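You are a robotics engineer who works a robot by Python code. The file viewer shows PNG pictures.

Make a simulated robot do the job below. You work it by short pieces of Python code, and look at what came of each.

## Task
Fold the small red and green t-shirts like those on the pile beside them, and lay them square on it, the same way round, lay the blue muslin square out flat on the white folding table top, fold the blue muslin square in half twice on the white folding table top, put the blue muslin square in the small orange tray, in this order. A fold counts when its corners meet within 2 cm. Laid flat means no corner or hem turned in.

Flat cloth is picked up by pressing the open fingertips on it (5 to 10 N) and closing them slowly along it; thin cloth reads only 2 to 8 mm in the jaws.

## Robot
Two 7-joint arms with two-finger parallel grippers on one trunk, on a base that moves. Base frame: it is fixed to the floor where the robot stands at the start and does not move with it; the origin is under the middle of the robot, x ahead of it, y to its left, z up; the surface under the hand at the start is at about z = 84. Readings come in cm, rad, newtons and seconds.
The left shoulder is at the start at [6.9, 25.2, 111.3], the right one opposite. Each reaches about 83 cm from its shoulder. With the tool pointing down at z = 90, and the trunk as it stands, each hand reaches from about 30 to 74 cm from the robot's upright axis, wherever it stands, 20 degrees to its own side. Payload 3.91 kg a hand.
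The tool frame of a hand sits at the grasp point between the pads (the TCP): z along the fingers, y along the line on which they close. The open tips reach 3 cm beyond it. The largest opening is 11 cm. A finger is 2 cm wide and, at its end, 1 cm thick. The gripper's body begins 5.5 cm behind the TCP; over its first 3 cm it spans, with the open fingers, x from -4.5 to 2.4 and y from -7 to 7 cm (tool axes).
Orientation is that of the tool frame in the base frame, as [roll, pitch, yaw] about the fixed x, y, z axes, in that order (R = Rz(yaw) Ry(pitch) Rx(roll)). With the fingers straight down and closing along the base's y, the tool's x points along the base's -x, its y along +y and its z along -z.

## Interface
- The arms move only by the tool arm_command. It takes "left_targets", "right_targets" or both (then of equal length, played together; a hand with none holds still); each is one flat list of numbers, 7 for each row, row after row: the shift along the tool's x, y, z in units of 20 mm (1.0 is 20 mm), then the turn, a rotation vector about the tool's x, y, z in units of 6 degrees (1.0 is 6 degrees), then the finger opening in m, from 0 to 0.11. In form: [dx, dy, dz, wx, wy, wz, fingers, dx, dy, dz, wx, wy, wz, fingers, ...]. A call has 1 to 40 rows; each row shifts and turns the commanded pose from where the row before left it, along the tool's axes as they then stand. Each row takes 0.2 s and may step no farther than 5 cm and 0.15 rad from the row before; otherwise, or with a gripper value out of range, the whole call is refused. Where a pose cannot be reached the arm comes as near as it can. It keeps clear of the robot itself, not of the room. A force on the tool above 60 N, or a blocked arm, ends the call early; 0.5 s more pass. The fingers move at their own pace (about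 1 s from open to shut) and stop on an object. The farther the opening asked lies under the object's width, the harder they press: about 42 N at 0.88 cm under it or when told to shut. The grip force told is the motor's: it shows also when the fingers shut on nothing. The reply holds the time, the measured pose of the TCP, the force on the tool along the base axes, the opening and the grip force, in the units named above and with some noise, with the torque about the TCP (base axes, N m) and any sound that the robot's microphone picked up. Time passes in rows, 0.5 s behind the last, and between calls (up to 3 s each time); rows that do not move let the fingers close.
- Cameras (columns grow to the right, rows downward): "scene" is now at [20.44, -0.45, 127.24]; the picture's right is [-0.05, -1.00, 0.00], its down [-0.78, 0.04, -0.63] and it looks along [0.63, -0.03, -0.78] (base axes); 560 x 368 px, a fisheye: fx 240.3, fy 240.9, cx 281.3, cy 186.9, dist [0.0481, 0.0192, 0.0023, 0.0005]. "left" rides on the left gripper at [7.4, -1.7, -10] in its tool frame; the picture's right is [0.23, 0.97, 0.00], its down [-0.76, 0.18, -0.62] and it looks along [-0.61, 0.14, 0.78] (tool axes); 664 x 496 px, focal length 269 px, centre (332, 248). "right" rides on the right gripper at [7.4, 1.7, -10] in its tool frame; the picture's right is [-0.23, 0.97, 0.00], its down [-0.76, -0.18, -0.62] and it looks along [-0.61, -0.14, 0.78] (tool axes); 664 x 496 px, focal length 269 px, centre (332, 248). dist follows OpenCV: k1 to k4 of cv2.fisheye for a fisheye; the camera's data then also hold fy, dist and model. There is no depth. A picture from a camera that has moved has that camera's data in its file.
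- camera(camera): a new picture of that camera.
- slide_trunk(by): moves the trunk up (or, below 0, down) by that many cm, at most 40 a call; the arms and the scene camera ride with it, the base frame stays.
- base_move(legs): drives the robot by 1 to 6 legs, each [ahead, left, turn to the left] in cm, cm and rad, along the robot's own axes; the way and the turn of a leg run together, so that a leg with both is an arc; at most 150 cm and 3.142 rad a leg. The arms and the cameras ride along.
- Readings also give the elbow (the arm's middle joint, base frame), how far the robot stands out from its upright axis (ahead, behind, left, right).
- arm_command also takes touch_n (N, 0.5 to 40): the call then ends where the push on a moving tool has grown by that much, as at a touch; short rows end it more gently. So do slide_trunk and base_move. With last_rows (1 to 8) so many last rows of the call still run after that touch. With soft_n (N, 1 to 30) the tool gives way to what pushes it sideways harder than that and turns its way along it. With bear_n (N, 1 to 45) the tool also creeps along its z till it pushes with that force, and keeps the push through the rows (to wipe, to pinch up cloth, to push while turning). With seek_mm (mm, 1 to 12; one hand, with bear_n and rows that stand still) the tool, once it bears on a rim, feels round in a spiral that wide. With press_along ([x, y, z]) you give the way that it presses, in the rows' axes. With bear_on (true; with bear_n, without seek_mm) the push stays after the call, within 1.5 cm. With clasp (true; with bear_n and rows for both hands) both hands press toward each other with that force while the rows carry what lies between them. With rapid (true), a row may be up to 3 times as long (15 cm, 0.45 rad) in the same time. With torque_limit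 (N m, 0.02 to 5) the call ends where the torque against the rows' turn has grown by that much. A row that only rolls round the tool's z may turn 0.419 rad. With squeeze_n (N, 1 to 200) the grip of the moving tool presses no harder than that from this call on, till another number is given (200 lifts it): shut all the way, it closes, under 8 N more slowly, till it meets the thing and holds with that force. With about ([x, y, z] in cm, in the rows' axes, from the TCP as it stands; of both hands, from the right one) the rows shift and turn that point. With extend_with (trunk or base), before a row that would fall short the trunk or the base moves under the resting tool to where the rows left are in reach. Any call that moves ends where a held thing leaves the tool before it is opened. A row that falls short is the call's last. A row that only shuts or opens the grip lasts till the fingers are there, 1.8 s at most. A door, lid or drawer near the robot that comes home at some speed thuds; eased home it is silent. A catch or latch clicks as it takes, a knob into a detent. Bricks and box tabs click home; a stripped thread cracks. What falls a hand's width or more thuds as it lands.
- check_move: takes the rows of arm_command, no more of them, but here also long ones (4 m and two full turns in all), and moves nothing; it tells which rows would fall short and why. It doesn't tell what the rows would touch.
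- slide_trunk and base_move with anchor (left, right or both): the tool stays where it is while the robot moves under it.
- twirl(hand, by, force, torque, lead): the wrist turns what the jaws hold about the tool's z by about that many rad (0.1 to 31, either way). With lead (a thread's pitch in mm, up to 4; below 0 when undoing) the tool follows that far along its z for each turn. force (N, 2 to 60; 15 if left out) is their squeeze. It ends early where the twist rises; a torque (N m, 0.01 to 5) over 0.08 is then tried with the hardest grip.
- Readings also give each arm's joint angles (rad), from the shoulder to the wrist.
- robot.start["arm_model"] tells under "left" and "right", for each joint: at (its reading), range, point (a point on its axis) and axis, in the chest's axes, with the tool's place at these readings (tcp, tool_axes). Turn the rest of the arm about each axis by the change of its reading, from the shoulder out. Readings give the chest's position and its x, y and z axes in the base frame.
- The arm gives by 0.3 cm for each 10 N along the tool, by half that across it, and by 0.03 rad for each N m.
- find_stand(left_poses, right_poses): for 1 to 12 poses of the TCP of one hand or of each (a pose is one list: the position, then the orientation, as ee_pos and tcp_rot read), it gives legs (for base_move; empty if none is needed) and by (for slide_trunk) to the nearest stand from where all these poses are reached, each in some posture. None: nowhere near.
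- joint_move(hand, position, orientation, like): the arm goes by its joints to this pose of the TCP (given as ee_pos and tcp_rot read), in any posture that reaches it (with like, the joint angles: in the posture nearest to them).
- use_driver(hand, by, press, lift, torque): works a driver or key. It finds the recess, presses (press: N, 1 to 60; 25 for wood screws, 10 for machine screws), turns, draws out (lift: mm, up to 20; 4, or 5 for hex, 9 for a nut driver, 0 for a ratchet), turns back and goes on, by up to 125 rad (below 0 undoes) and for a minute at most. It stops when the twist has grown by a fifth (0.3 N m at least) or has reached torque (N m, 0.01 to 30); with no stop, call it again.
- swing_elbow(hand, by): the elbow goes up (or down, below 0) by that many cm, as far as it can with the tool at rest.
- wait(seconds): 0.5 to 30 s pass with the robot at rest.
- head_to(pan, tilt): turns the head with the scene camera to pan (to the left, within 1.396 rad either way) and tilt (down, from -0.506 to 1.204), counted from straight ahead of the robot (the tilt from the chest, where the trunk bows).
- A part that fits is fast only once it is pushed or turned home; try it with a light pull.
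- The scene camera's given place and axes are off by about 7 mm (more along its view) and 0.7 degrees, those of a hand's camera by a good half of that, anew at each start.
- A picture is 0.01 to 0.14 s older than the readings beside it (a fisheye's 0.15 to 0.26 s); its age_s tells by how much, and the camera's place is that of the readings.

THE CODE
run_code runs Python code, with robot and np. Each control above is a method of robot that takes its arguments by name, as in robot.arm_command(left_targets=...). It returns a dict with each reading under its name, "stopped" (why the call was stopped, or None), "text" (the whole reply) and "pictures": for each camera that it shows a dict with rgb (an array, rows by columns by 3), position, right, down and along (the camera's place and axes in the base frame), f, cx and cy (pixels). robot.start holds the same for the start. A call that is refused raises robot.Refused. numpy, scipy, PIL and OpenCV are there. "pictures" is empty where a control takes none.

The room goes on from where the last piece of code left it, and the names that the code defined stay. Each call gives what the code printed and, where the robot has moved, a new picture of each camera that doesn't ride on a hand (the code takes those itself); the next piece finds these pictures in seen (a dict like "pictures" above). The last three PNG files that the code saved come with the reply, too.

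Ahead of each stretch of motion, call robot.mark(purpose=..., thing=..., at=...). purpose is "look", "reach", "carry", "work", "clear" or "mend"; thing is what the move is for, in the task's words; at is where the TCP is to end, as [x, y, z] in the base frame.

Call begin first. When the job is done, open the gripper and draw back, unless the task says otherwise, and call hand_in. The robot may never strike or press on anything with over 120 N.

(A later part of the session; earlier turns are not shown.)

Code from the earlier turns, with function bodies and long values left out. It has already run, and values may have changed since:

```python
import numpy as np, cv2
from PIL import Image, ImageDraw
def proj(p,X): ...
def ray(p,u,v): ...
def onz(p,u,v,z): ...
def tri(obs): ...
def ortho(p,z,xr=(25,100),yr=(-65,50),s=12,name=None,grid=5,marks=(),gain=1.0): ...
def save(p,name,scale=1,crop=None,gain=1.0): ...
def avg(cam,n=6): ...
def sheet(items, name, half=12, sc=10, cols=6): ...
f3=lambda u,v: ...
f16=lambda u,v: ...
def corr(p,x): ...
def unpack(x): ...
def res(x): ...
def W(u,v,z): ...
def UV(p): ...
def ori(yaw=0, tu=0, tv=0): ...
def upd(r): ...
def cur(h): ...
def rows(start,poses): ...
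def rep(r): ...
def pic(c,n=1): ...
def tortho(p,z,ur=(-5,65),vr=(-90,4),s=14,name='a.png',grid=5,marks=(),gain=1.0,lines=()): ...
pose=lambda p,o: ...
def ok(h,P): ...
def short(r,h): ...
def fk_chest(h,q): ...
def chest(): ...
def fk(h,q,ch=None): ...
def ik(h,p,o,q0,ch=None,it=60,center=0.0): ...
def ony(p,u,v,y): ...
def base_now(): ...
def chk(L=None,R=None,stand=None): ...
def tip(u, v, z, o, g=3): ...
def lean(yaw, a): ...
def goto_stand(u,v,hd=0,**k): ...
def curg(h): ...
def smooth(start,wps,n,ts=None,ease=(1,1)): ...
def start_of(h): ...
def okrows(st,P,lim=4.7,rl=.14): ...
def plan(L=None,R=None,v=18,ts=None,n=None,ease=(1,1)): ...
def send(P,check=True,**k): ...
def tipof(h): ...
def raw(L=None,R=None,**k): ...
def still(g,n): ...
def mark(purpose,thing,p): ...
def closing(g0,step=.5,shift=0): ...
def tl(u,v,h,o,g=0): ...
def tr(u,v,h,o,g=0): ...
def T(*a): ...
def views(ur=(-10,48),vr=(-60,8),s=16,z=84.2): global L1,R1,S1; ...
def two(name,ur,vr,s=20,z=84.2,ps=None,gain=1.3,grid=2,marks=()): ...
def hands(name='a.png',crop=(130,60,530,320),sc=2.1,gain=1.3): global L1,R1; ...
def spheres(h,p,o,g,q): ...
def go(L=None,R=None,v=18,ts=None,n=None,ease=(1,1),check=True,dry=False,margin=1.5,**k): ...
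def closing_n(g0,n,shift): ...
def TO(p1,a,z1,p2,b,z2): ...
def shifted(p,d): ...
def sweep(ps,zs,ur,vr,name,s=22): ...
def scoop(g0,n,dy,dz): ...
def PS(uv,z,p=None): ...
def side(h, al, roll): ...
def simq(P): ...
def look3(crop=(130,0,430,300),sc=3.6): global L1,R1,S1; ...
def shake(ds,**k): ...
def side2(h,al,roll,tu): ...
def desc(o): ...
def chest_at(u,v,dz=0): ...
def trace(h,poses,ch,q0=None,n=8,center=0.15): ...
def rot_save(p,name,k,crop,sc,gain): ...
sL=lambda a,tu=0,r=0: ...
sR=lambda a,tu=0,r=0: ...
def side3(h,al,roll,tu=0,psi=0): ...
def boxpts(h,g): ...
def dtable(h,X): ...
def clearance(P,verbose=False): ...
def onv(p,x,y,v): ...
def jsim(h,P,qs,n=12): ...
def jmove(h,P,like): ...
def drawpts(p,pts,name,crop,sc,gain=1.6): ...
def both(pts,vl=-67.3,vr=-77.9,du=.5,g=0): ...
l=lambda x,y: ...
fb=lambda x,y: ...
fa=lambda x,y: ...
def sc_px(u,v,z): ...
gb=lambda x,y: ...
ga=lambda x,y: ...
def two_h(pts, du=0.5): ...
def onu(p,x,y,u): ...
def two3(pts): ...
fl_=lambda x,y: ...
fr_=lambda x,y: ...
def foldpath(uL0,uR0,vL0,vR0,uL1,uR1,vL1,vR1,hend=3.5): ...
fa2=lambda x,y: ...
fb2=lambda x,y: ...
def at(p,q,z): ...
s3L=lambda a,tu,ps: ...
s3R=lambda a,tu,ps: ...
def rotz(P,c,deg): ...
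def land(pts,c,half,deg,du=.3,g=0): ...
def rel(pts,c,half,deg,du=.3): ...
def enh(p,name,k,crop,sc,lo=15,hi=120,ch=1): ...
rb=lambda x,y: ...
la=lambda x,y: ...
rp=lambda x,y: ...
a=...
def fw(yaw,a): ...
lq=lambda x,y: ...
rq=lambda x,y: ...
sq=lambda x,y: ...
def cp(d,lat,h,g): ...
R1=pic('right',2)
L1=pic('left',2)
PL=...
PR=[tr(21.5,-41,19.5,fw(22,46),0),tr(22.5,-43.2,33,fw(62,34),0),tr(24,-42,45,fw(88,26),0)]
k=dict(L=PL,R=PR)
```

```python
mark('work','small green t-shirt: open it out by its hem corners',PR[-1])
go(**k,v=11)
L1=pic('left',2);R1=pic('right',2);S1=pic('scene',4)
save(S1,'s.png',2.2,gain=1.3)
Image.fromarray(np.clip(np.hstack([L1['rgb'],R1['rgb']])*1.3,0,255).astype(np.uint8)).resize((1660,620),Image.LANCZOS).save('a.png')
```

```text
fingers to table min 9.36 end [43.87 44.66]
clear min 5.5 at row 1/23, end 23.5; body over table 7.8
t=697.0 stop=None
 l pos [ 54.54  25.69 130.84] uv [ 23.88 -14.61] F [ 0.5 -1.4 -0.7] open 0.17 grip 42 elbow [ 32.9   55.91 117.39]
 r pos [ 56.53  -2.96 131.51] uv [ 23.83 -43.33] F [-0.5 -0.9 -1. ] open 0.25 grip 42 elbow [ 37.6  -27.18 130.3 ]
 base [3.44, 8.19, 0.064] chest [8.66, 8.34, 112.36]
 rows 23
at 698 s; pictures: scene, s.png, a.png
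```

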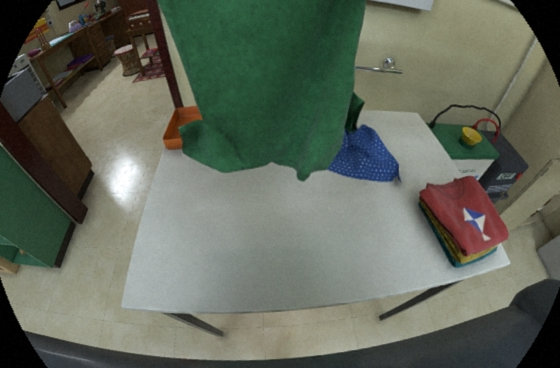

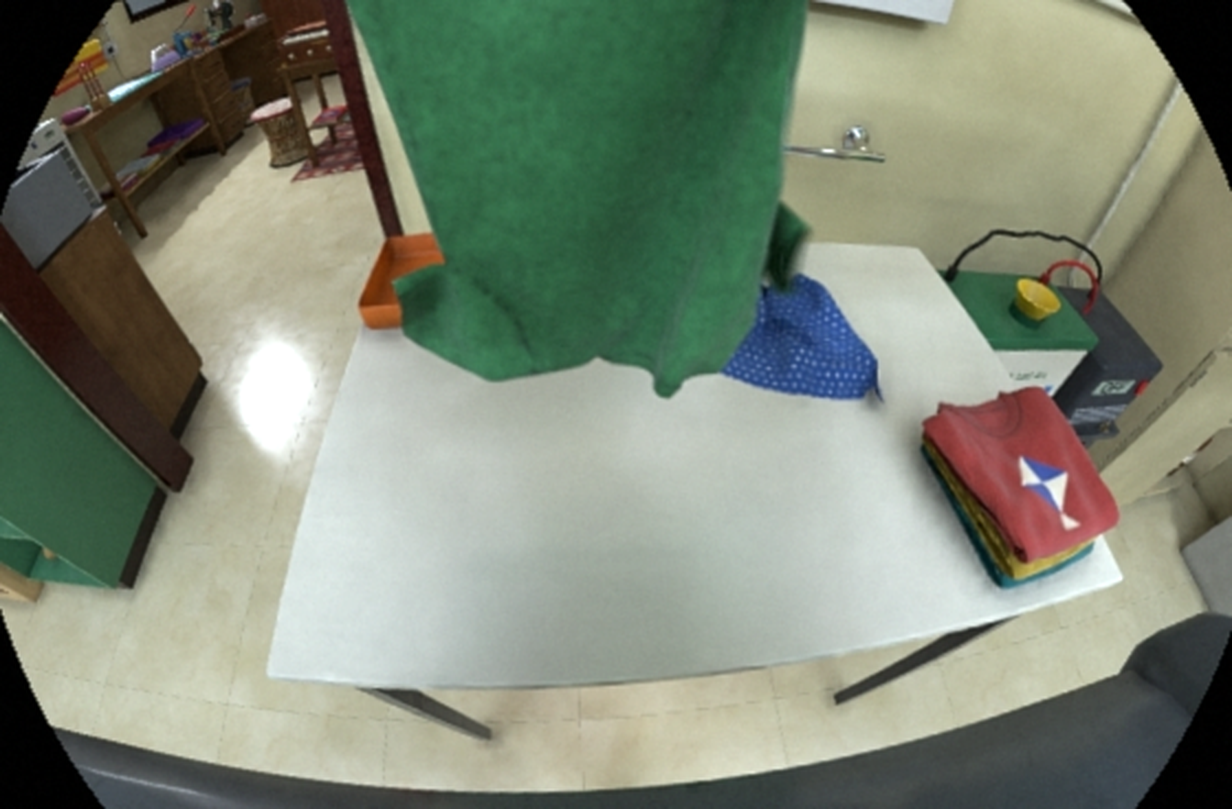

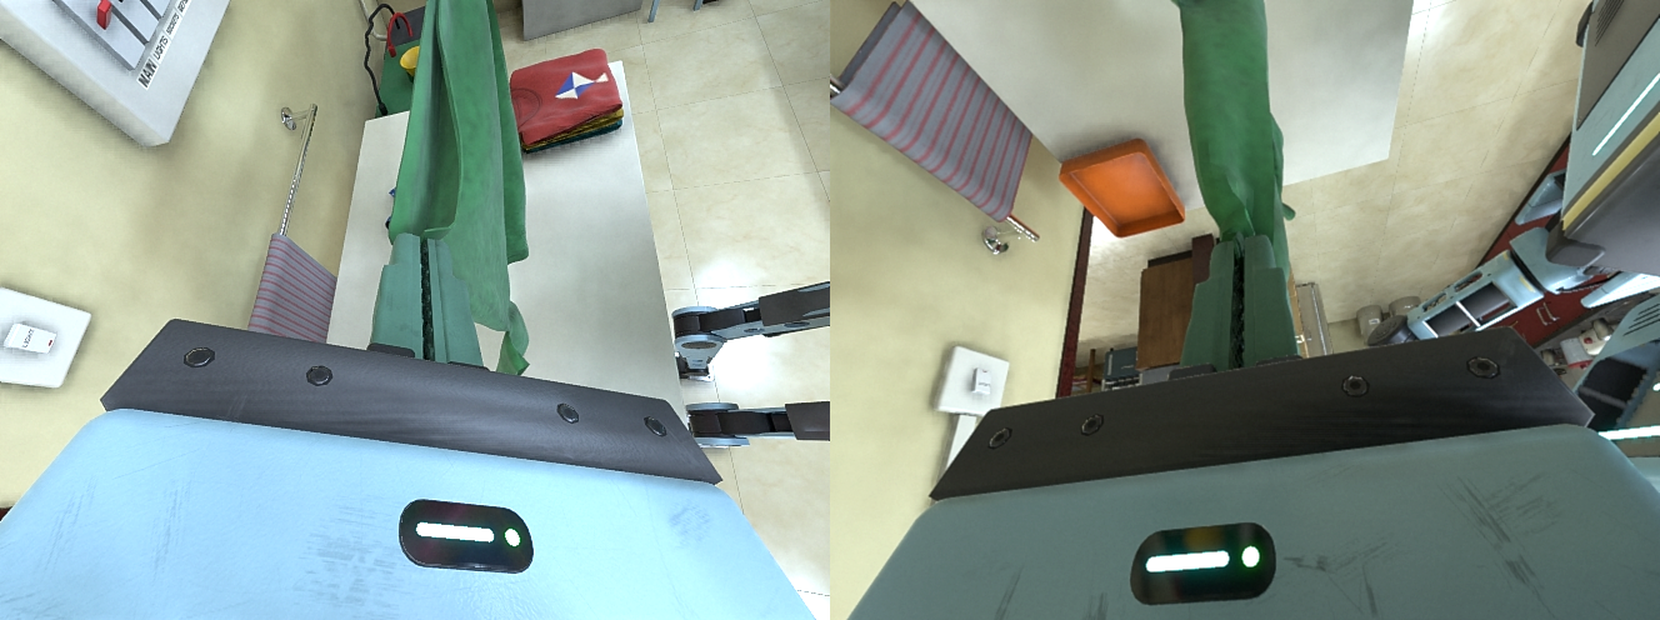

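```python
go(L=[tl(24.6,-16.2,45,side3('left',62,60,0,10),0)],R=[tr(24,-43,45,fw(88,26),0)],v=3)
robot.wait(seconds=1.0)
L1=pic('left',2);R1=pic('right',2);S1=pic('scene',6)
save(S1,'s.png',4.5,crop=(150,0,400,200),gain=1.5)
Image.fromarray(np.clip(np.hstack([L1['rgb'],R1['rgb']])*1.3,0,255).astype(np.uint8)).resize((1660,620),Image.LANCZOS).save('a.png')
for q in((181,130),(225,172),(303,180),(330,168),(365,105),(357,130)): print(q,[onu(S1,*q,u) for u in(20,24,28)])
```

```text
fingers to table min 43.83 end [43.89 44.66]
clear min 24.1 at row 1/3, end 25.5; body over table 26.3
t=699.6 stop=None
 l pos [ 54.63  26.65 130.97] uv [ 24.04 -13.66] F [ 0.4 -2.3 -0.5] open 0.17 grip 42 elbow [ 33.5   55.3  117.41]
 r pos [ 56.72  -3.93 131.54] uv [ 23.96 -44.31] F [-0.5  0.1 -1.1] open 0.25 grip 42 elbow [ 37.49 -27.51 130.21]
 base [3.45, 8.19, 0.064] chest [8.65, 8.34, 112.36]
 rows 3
(181, 130) [array([ 20.  , -17.46,  23.17]), array([ 24.  , -15.71,  20.26]), array([ 28.  , -13.97,  17.35])]
(225, 172) [array([ 20.  , -22.53,  13.7 ]), array([ 24.  , -21.51,   9.43]), array([ 28.  , -20.5 ,   5.16])]
(303, 180) [array([ 20.  , -36.11,  10.51]), array([ 24.  , -37.04,   5.79]), array([ 28.  , -37.98,   1.06])]
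(330, 168) [array([ 20.  , -40.67,  13.38]), array([ 24.  , -42.26,   9.07]), array([ 28.  , -43.85,   4.76])]
(365, 105) [array([ 20.  , -43.84,  26.22]), array([ 24.  , -45.89,  23.75]), array([ 28.  , -47.93,  21.27])]
(357, 130) [array([ 20.  , -43.66,  21.7 ]), array([ 24.  , -45.68,  18.58]), array([ 28.  , -47.69,  15.46])]
at 701 s; pictures: scene, s.png, a.png
```

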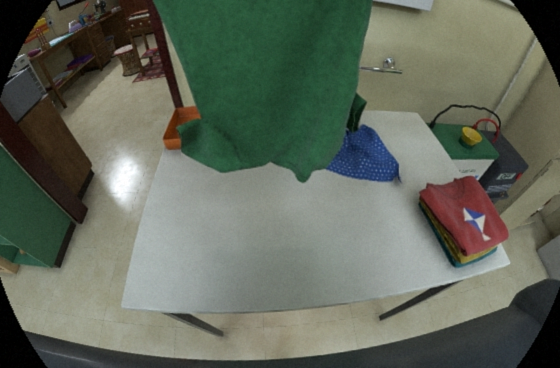

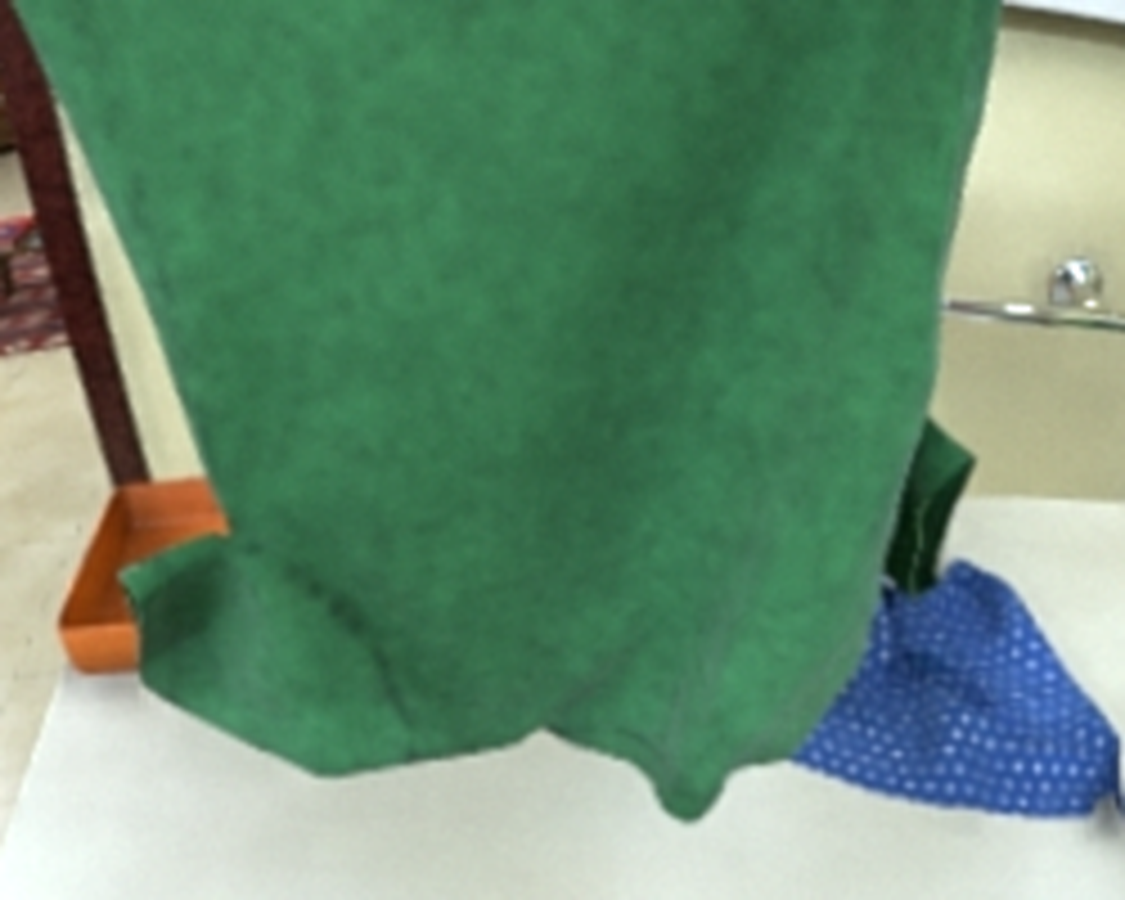

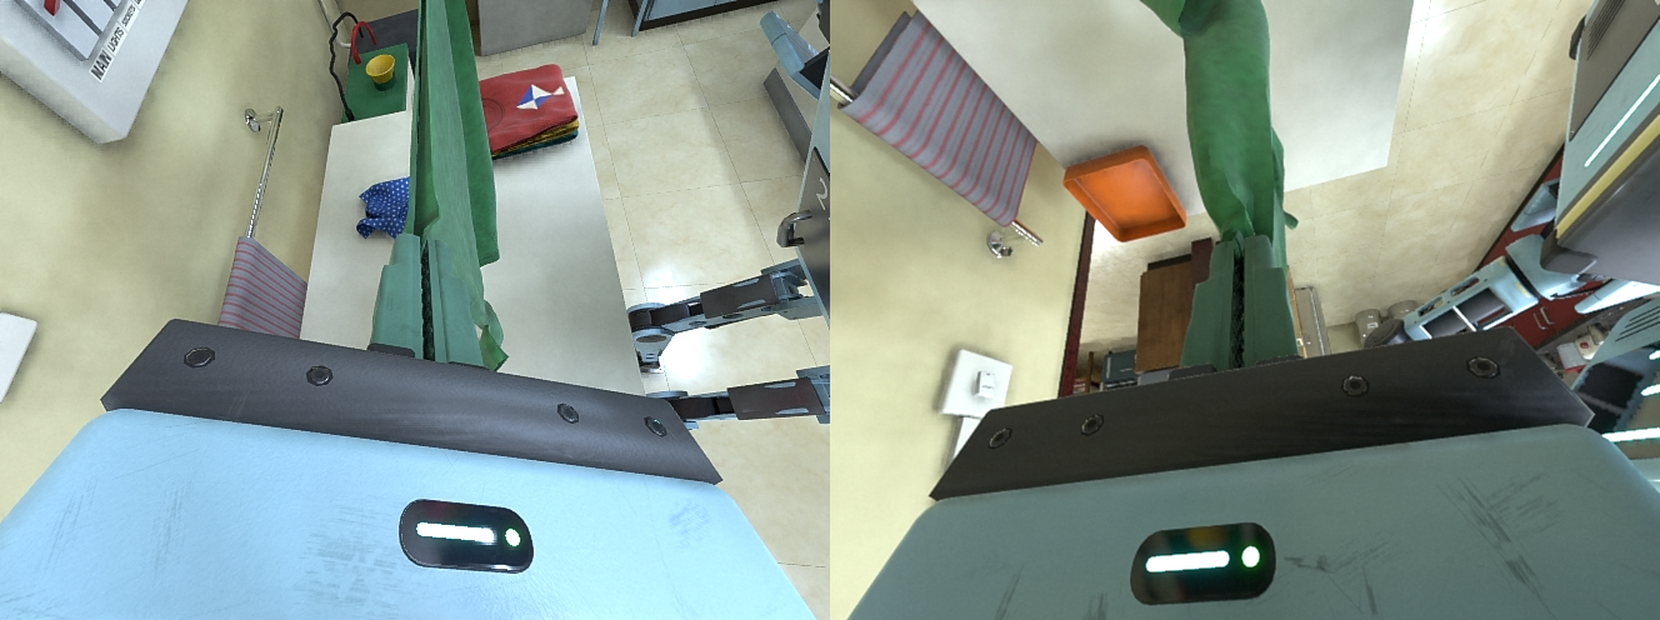

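```python
robot.mark(purpose='carry',thing='small green t-shirt: lay it out face down over the table edge',at=[float(x) for x in W(38.8,-41,88)])
goto_stand(-41.5,-28.4)
gl=lambda u,h,a,r,tu=0,ps=0,v=-14.4:tl(u+.6,v,h,side3('left',a,r,tu,ps),0)
gr=lambda u,h,a,tu=0,v=-41.1:tr(u,v,h,side3('right',a,-90,tu,0),0)
PL=[gl(2,44,58,62,0,4,-15),gl(-2.5,36,52,66),gl(-3,23,46,70),gl(1.5,15.5,44,74),gl(8,12.5,42,78)]
PR=[gr(2,44,26,0,-41.7),gr(-2.5,36,24),gr(-3,23,22),gr(1.5,15.5,20),gr(8,12.5,18)]
go(L=PL,R=PR,v=12,dry=True)
```

```text
t=702.6 stop=None
 l pos [ 41.78  25.94 130.91] uv [ 11.17 -13.46] F [ 0.7 -2.3 -0.5] open 0.17 grip 42 elbow [ 20.39  54.42 117.42]
 r pos [ 44.06  -4.64 131.52] uv [ 11.28 -44.12] F [-0.5  0.  -1.2] open 0.25 grip 42 elbow [ 24.91 -28.19 130.2 ]
 base [-9.46, 7.16, 0.071] chest [-4.13, 7.41, 112.34]
stand [-41.27 -28.55] -0.0019996545711559273
fingers to table min 11.81 end [11.81 12.29]
clear min 25.0 at row 25/25, end 25.0; body over table 15.0
  every row is in reach
at 703 s; pictures: scene
```

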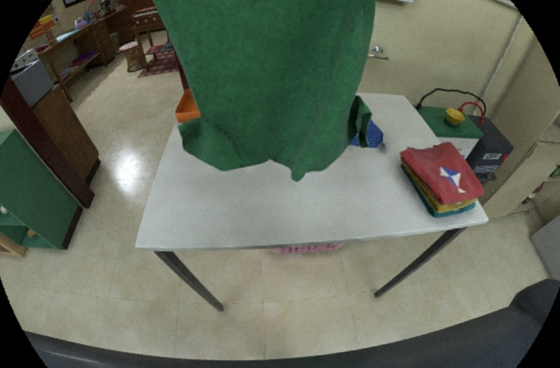

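```python
PL=[gl(0,44.5,56,62,-6,2,-15),gl(-8,38,48,66,-16),gl(-8.5,24,42,70,-20),gl(-3,15.5,42,74,-12),gl(4,12,42,78,-4),gl(10,11.5,42,80)]
PR=[gr(0,44.5,26,-6,-41.7),gr(-8,38,24,-14),gr(-8.5,24,22,-18),gr(-3,15.5,20,-12),gr(4,12,18,-4),gr(10,11.5,18)]
go(L=PL,R=PR,v=13,dry=True)
go(L=PL,R=PR,v=13)
L1=pic('left',2);R1=pic('right',2);S1=pic('scene',4)
save(S1,'s.png',3.5,crop=(120,110,440,368),gain=1.5)
Image.fromarray(np.clip(np.hstack([L1['rgb'],R1['rgb']])*1.3,0,255).astype(np.uint8)).resize((1660,620),Image.LANCZOS).save('a.png')
```

```text
fingers to table min 10.82 end [10.82 11.29]
clear min 25.0 at row 16/29, end 25.0; body over table 14.1
  right hand would fall short: row 9 (row 9: the arm would meet the robot's body; short by 1.3 cm and 0.017 rad; another posture of the arm reaches the last pose; with extend_with the robot looks for a place from which the rows are in reach)
fingers to table min 10.82 end [10.82 11.29]
clear min 25.0 at row 16/29, end 25.0; body over table 14.1
NOT SENT: right hand would fall short: row 9 (row 9: the arm would meet the robot's body; short by 1.3 cm and 0.017 rad; another posture of the arm reaches the last pose; with extend_with the robot looks for a place from which the rows are in reach)
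Traceback (most recent call last):
  File "code254", line 4, in <module>
    go(L=PL,R=PR,v=13)
    ~~^^^^^^^^^^^^^^^^
Exception: reach
at 706 s; pictures: scene
```

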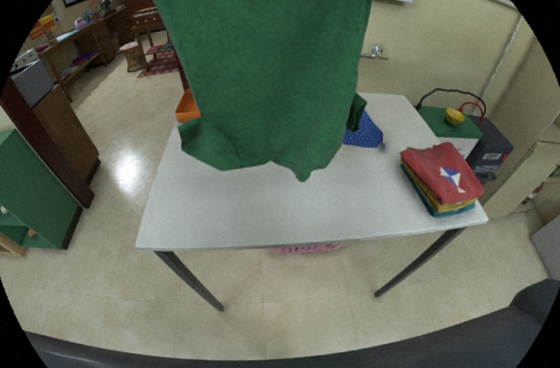

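```python
PL=[gl(1,44.5,56,62,-6,2,-15),gl(-6.5,37,48,66,-18),gl(-7.5,24,42,70,-20),gl(-3,15.5,42,74,-12),gl(4,12,42,78,-4),gl(10,11.5,42,80)]
PR=[gr(1,44.5,28,-10,-41.7),gr(-6.5,37,30,-22),gr(-7.5,24,26,-22),gr(-3,15.5,22,-12),gr(4,12,18,-4),gr(10,11.5,18)]
go(L=PL,R=PR,v=13)
L1=pic('left',2);R1=pic('right',2);S1=pic('scene',4)
save(S1,'s.png',3.5,crop=(120,110,440,368),gain=1.5)
Image.fromarray(np.clip(np.hstack([L1['rgb'],R1['rgb']])*1.3,0,255).astype(np.uint8)).resize((1660,620),Image.LANCZOS).save('a.png')
```

```text
fingers to table min 10.82 end [10.82 11.29]
clear min 25.0 at row 24/27, end 25.0; body over table 14.1
t=714.6 stop=None
 l pos [41.07 26.84 98.3 ] uv [ 10.53 -12.51] F [ 0.5 -1.6 -0.6] open 0.17 grip 42 elbow [ 16.59  58.2  105.6 ]
 r pos [42.5  -2.51 98.2 ] uv [  9.87 -41.89] F [-0.9 -0.2 -1.1] open 0.25 grip 42 elbow [ 27.51 -35.1  115.59]
 base [-9.48, 7.16, 0.071] chest [-4.2, 7.41, 112.4]
 rows 27
at 715 s; pictures: scene, s.png, a.png
```

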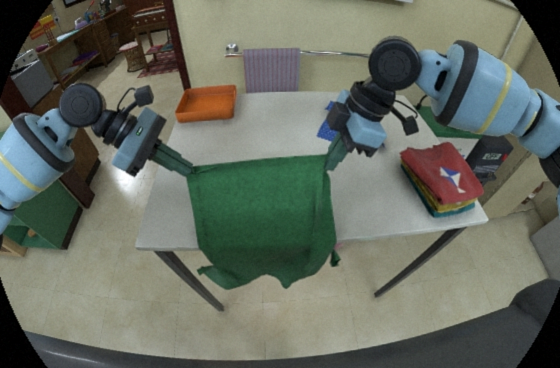

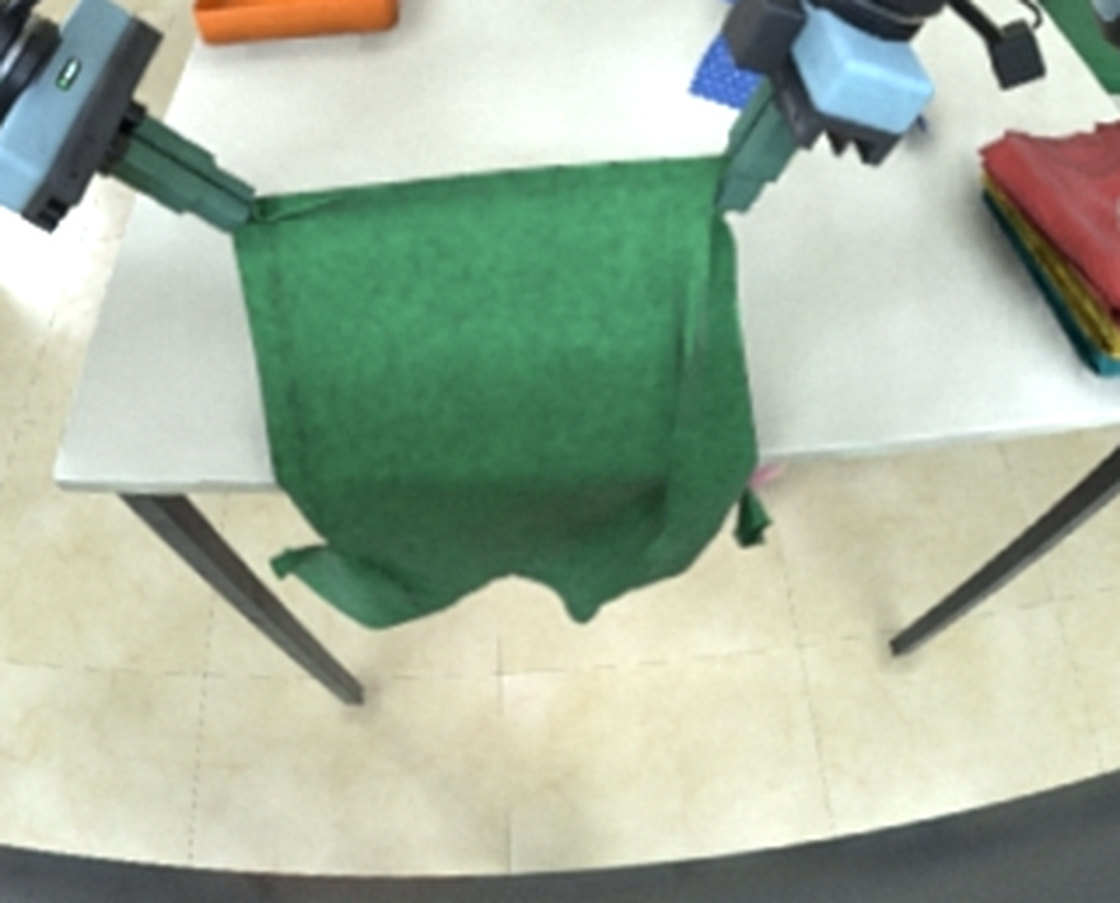

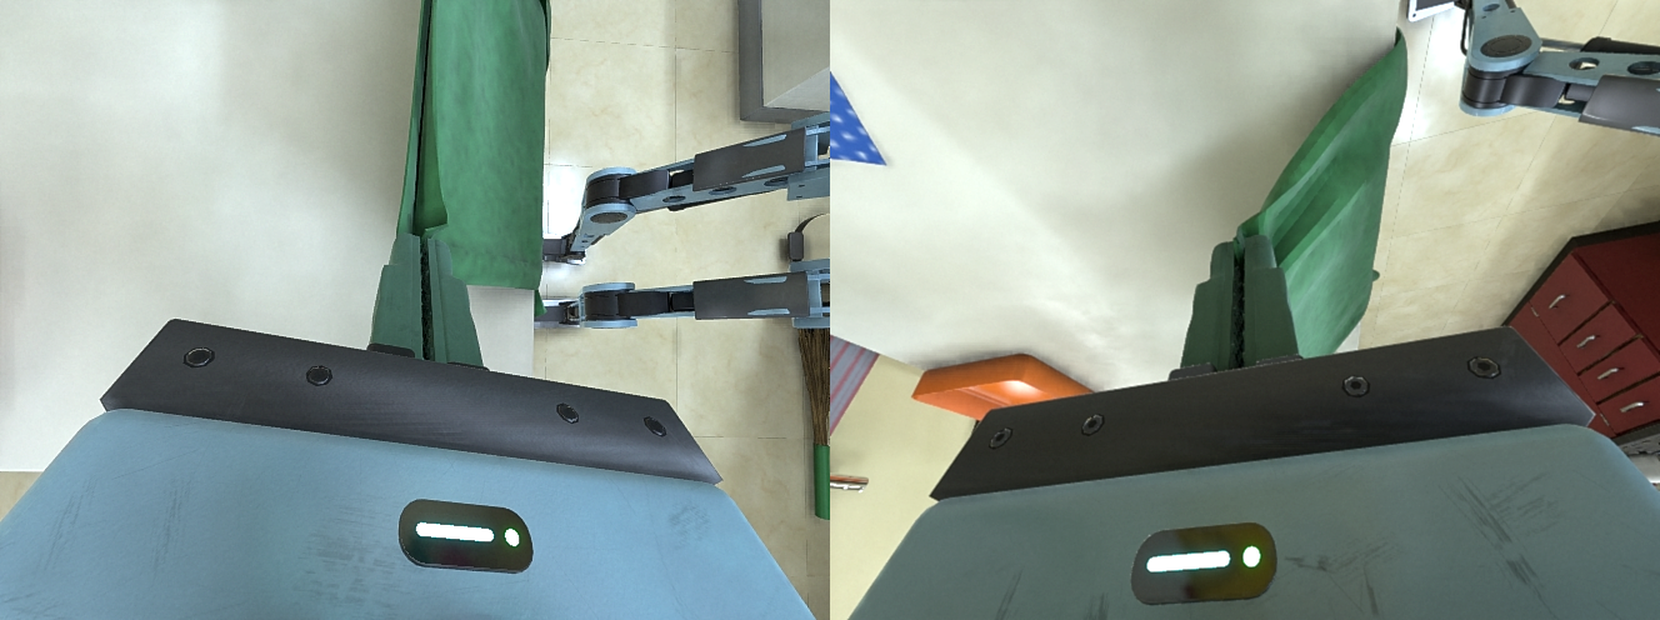

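```python
goto_stand(-28.5,-28.5)
L1=pic('left',2);R1=pic('right',2);S1=pic('scene',4)
save(S1,'s.png',3.5,crop=(120,110,440,368),gain=1.5)
Image.fromarray(np.clip(np.hstack([L1['rgb'],R1['rgb']])*1.3,0,255).astype(np.uint8)).resize((1660,620),Image.LANCZOS).save('a.png')
print(tipof('left'),tipof('right'))
```

```text
t=718.2 stop=None
 l pos [54.04 27.82 98.27] uv [ 23.54 -12.45] F [ 0.6 -1.6 -0.5] open 0.17 grip 42 elbow [ 29.41  59.1  105.61]
 r pos [55.5  -1.62 98.11] uv [ 22.9  -41.92] F [-0.5 -0.1 -0.7] open 0.25 grip 42 elbow [ 40.4  -34.21 115.59]
 base [3.29, 8.09, 0.071] chest [8.8, 8.36, 112.39]
stand [-28.49 -28.53] -0.0019996545711559273
[ 23.54 -14.45  96.04] [ 22.9  -41.    95.26]
at 719 s; pictures: scene, s.png, a.png
```

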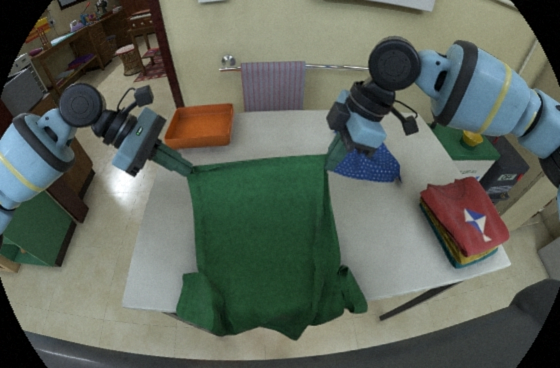

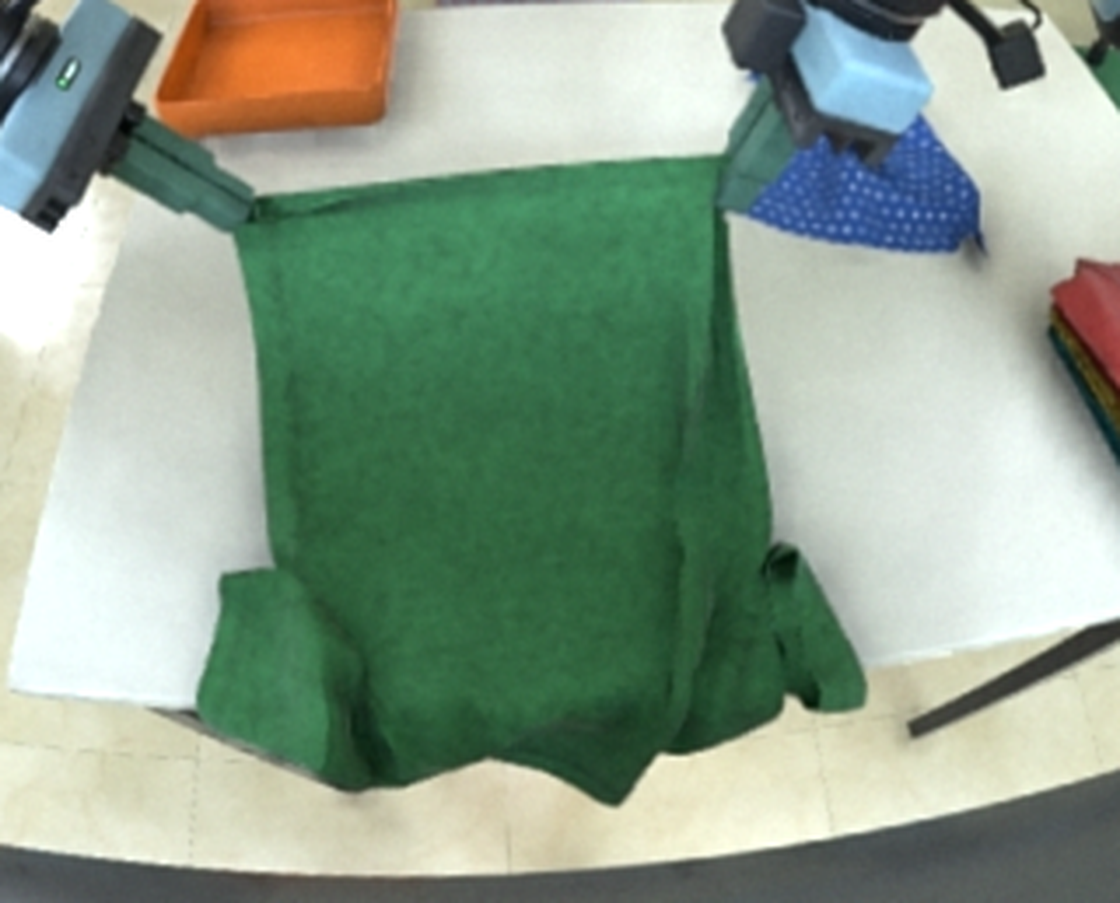

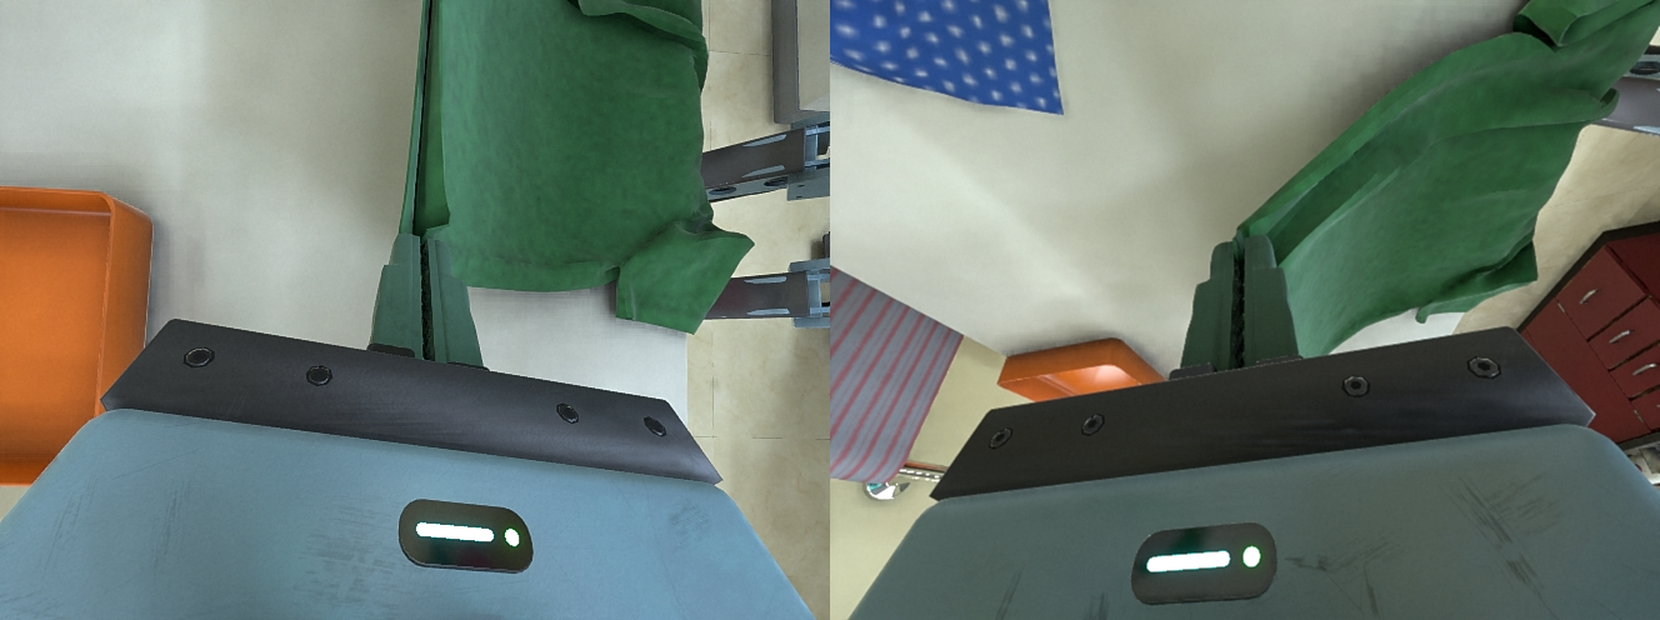

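```python
PL=[gl(30,7.5,40,82,-2,0,-14.3),gl(37.5,2.6,36,85,-4,0,-14.2)]
PR=[gr(30,7.5,16,-2,-41.1),gr(37.5,2.6,12,-4,-41.1)]
go(L=PL,R=PR,v=9)
views(ur=(-6,50),vr=(-60,2),s=16,z=84.2)
save(S1,'s.png',4,crop=(140,120,420,330),gain=1.6)
```

```text
fingers to table min 2.09 end [2.09 2.42]
clear min 23.4 at row 12/12, end 23.4; body over table 6.8
t=721.4 stop=None
 l pos [68.66 28.82 89.59] uv [ 38.19 -12.49] F [ 0.6 -1.3 -0.2] open 0.17 grip 42 elbow [ 38.8  46.4 104.9]
 r pos [70.16 -0.37 89.35] uv [ 37.61 -41.71] F [-0.7 -0.3 -0.7] open 0.25 grip 42 elbow [ 45.5  -20.3  110.61]
 base [3.33, 8.09, 0.071] chest [8.74, 8.33, 112.41]
 rows 12
at 722 s; pictures: scene, d.png, a.png, s.png
```

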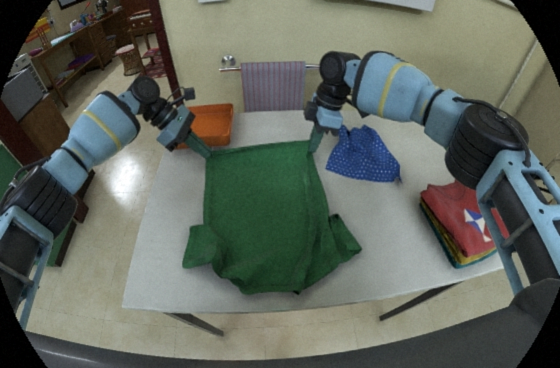

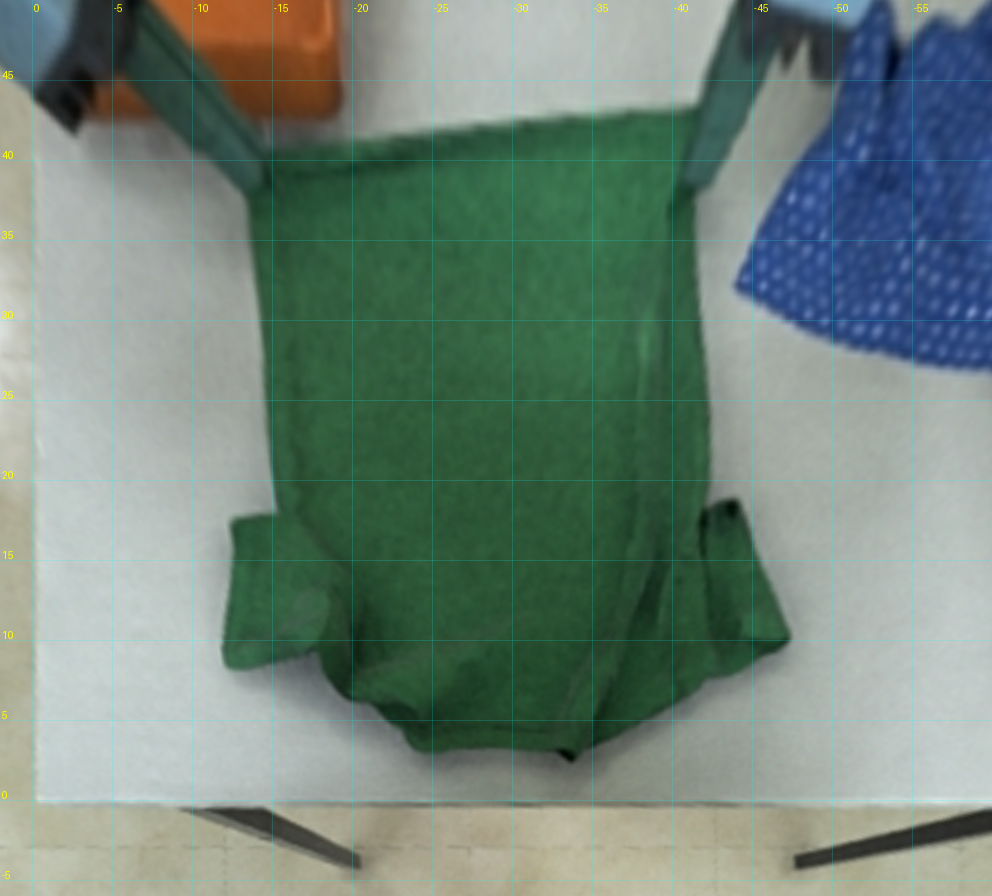

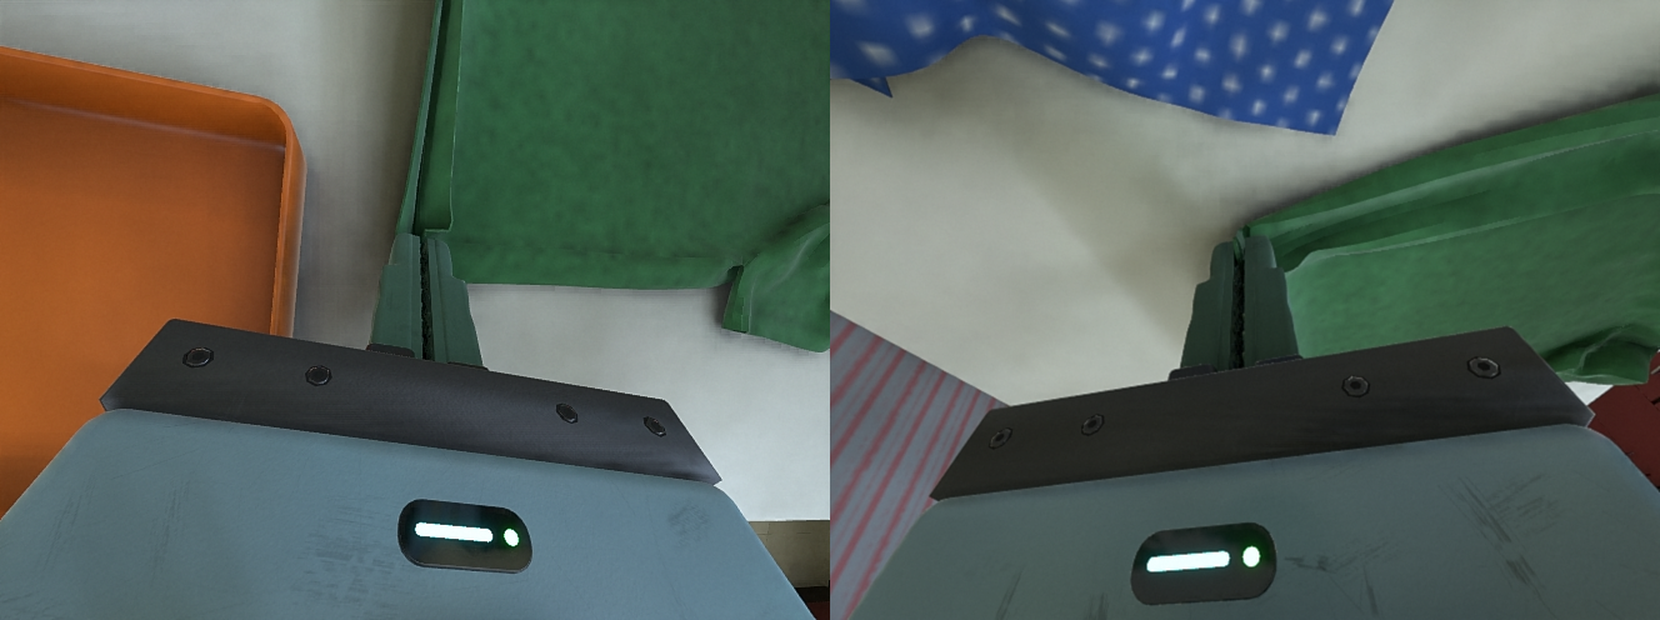

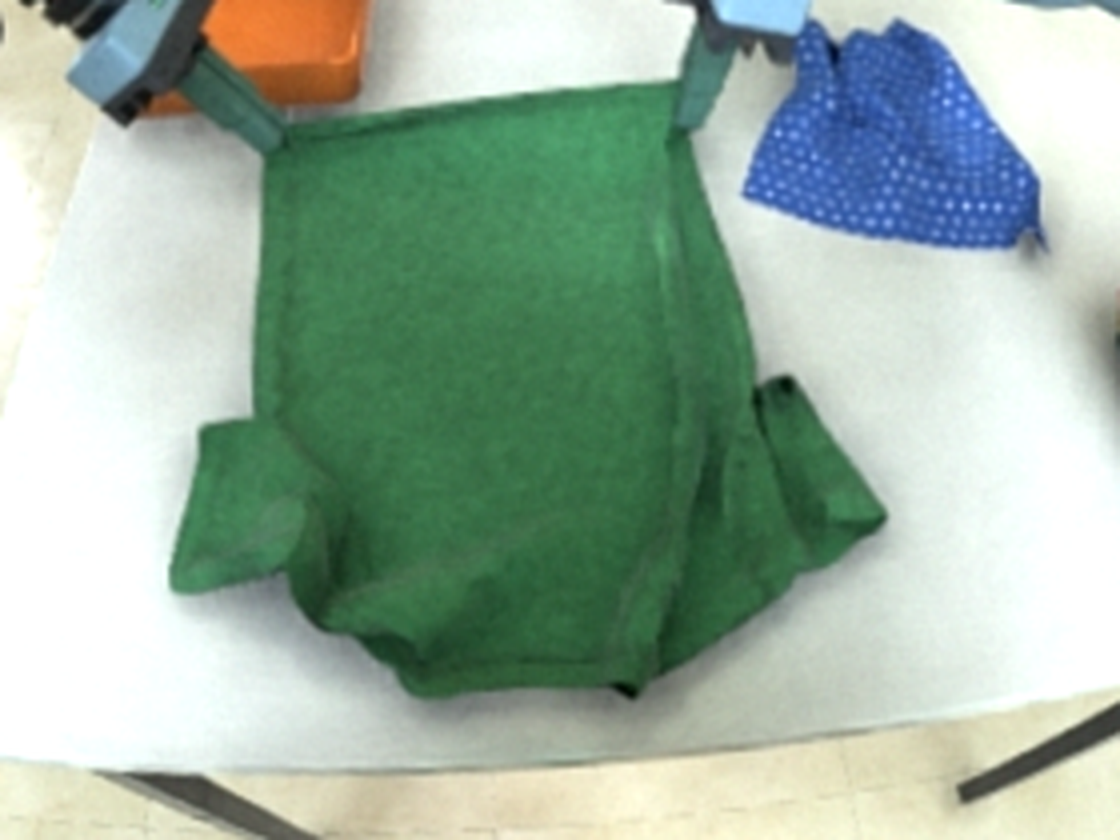

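```python
PL=[tl(38.4,-14.0,1.1,side3('left',30,85,-6,0),0),tl(38.4,-14.0,1.3,side3('left',30,85,-6,0),2.2),tl(37.5,-12.5,5,side3('left',30,80,-4,0),2.6),tl(27,-11.5,10,side3('left',24,40,4,0),3.4),tl(14,-12.5,10,sL(16,4,0),4)]
PR=[tr(37.9,-41.3,1.0,side3('right',12,-90,-12,0),0),tr(38.7,-41.3,1.2,side3('right',12,-90,-12,0),2.4),tr(38.7,-42,5.5,side3('right',14,-86,-6,0),2.8),tr(27,-44,10,side3('right',16,-45,2,0),3.4),tr(13,-45,10,sR(16,4,0),4)]
mark('reach','small green t-shirt: both cuffs',PR[-1])
go(L=PL,R=PR,ts=[.7,1.5,2.3,3.6,5.0],n=25)
views(ur=(-6,50),vr=(-60,2),s=16,z=84.2)
L1=pic('left',4);R1=pic('right',4)
a=np.hstack([np.rot90(L1['rgb'][0:340,100:560],2),np.rot90(R1['rgb'][0:340,100:560],2)]);Image.fromarray(np.clip(a*1.9,0,255).astype(np.uint8)).resize((1840,680),Image.LANCZOS).save('a.png')
```

```text
fingers to table min 0.62 end [9.21 9.21]
clear min 22.2 at row 7/25, end 23.4; body over table 1.6
NOT SENT: right hand would fall short: row 5, 7 (row 5: the arm is stretched; short by 0.3 cm and 0.0 rad; another posture of the arm reaches the last pose; with extend_with the robot looks for a place from which the rows are in reach)
Traceback (most recent call last):
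  File "code258", line 4, in <module>
    go(L=PL,R=PR,ts=[.7,1.5,2.3,3.6,5.0],n=25)
    ~~^^^^^^^^^^^^^^^^^^^^^^^^^^^^^^^^^^^^^^^^
Exception: reach
at 722 s; pictures: scene
```

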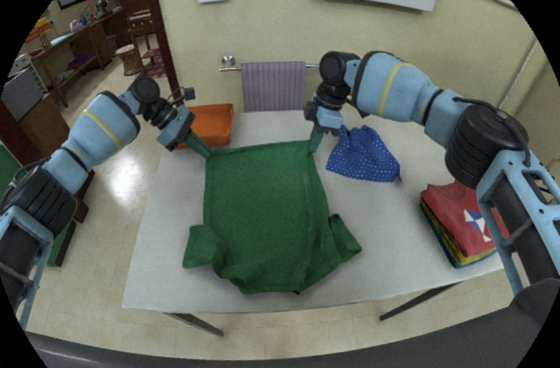

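```python
PL=[tl(38.3,-14.0,1.1,side3('left',30,85,0,0),0),tl(38.3,-14.0,1.3,side3('left',30,85,0,0),2.2),tl(37.5,-12.5,5,side3('left',30,80,2,0),2.6),tl(27,-11.5,10,side3('left',24,40,4,0),3.4),tl(14,-12.5,10,sL(16,4,0),4)]
PR=[tr(37.8,-41.3,1.0,side3('right',12,-90,-5,0),0),tr(38.7,-41.3,1.1,side3('right',12,-90,-4,0),2.6),tr(38.7,-42,5.5,side3('right',14,-86,0,0),2.8),tr(27,-44,10,side3('right',16,-45,2,0),3.4),tr(13,-45,10,sR(16,4,0),4)]
go(L=PL,R=PR,ts=[.7,1.5,2.3,3.6,5.0],n=25)
views(ur=(-6,50),vr=(-60,2),s=16,z=84.2)
L1=pic('left',4);R1=pic('right',4)
a=np.hstack([np.rot90(L1['rgb'][0:340,100:560],2),np.rot90(R1['rgb'][0:340,100:560],2)]);Image.fromarray(np.clip(a*1.9,0,255).astype(np.uint8)).resize((1840,680),Image.LANCZOS).save('a.png')
```

```text
fingers to table min 0.66 end [9.21 9.21]
clear min 22.2 at row 6/25, end 23.4; body over table 6.0
t=727.1 stop=None
 l pos [44.29 27.9  97.37] uv [ 13.82 -11.68] F [ 0.4 -0.5 -0.3] open 3.83 grip 0 elbow [ 29.13  59.89 108.89]
 r pos [45.8  -6.13 96.65] uv [ 12.91 -45.73] F [-0.4 -1.  -0.7] open 3.80 grip 0 elbow [ 34.91 -40.6  117.21]
 base [3.33, 8.09, 0.071] chest [8.75, 8.32, 112.34]
 rows 25
at 727 s; pictures: scene, d.png, a.png
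```

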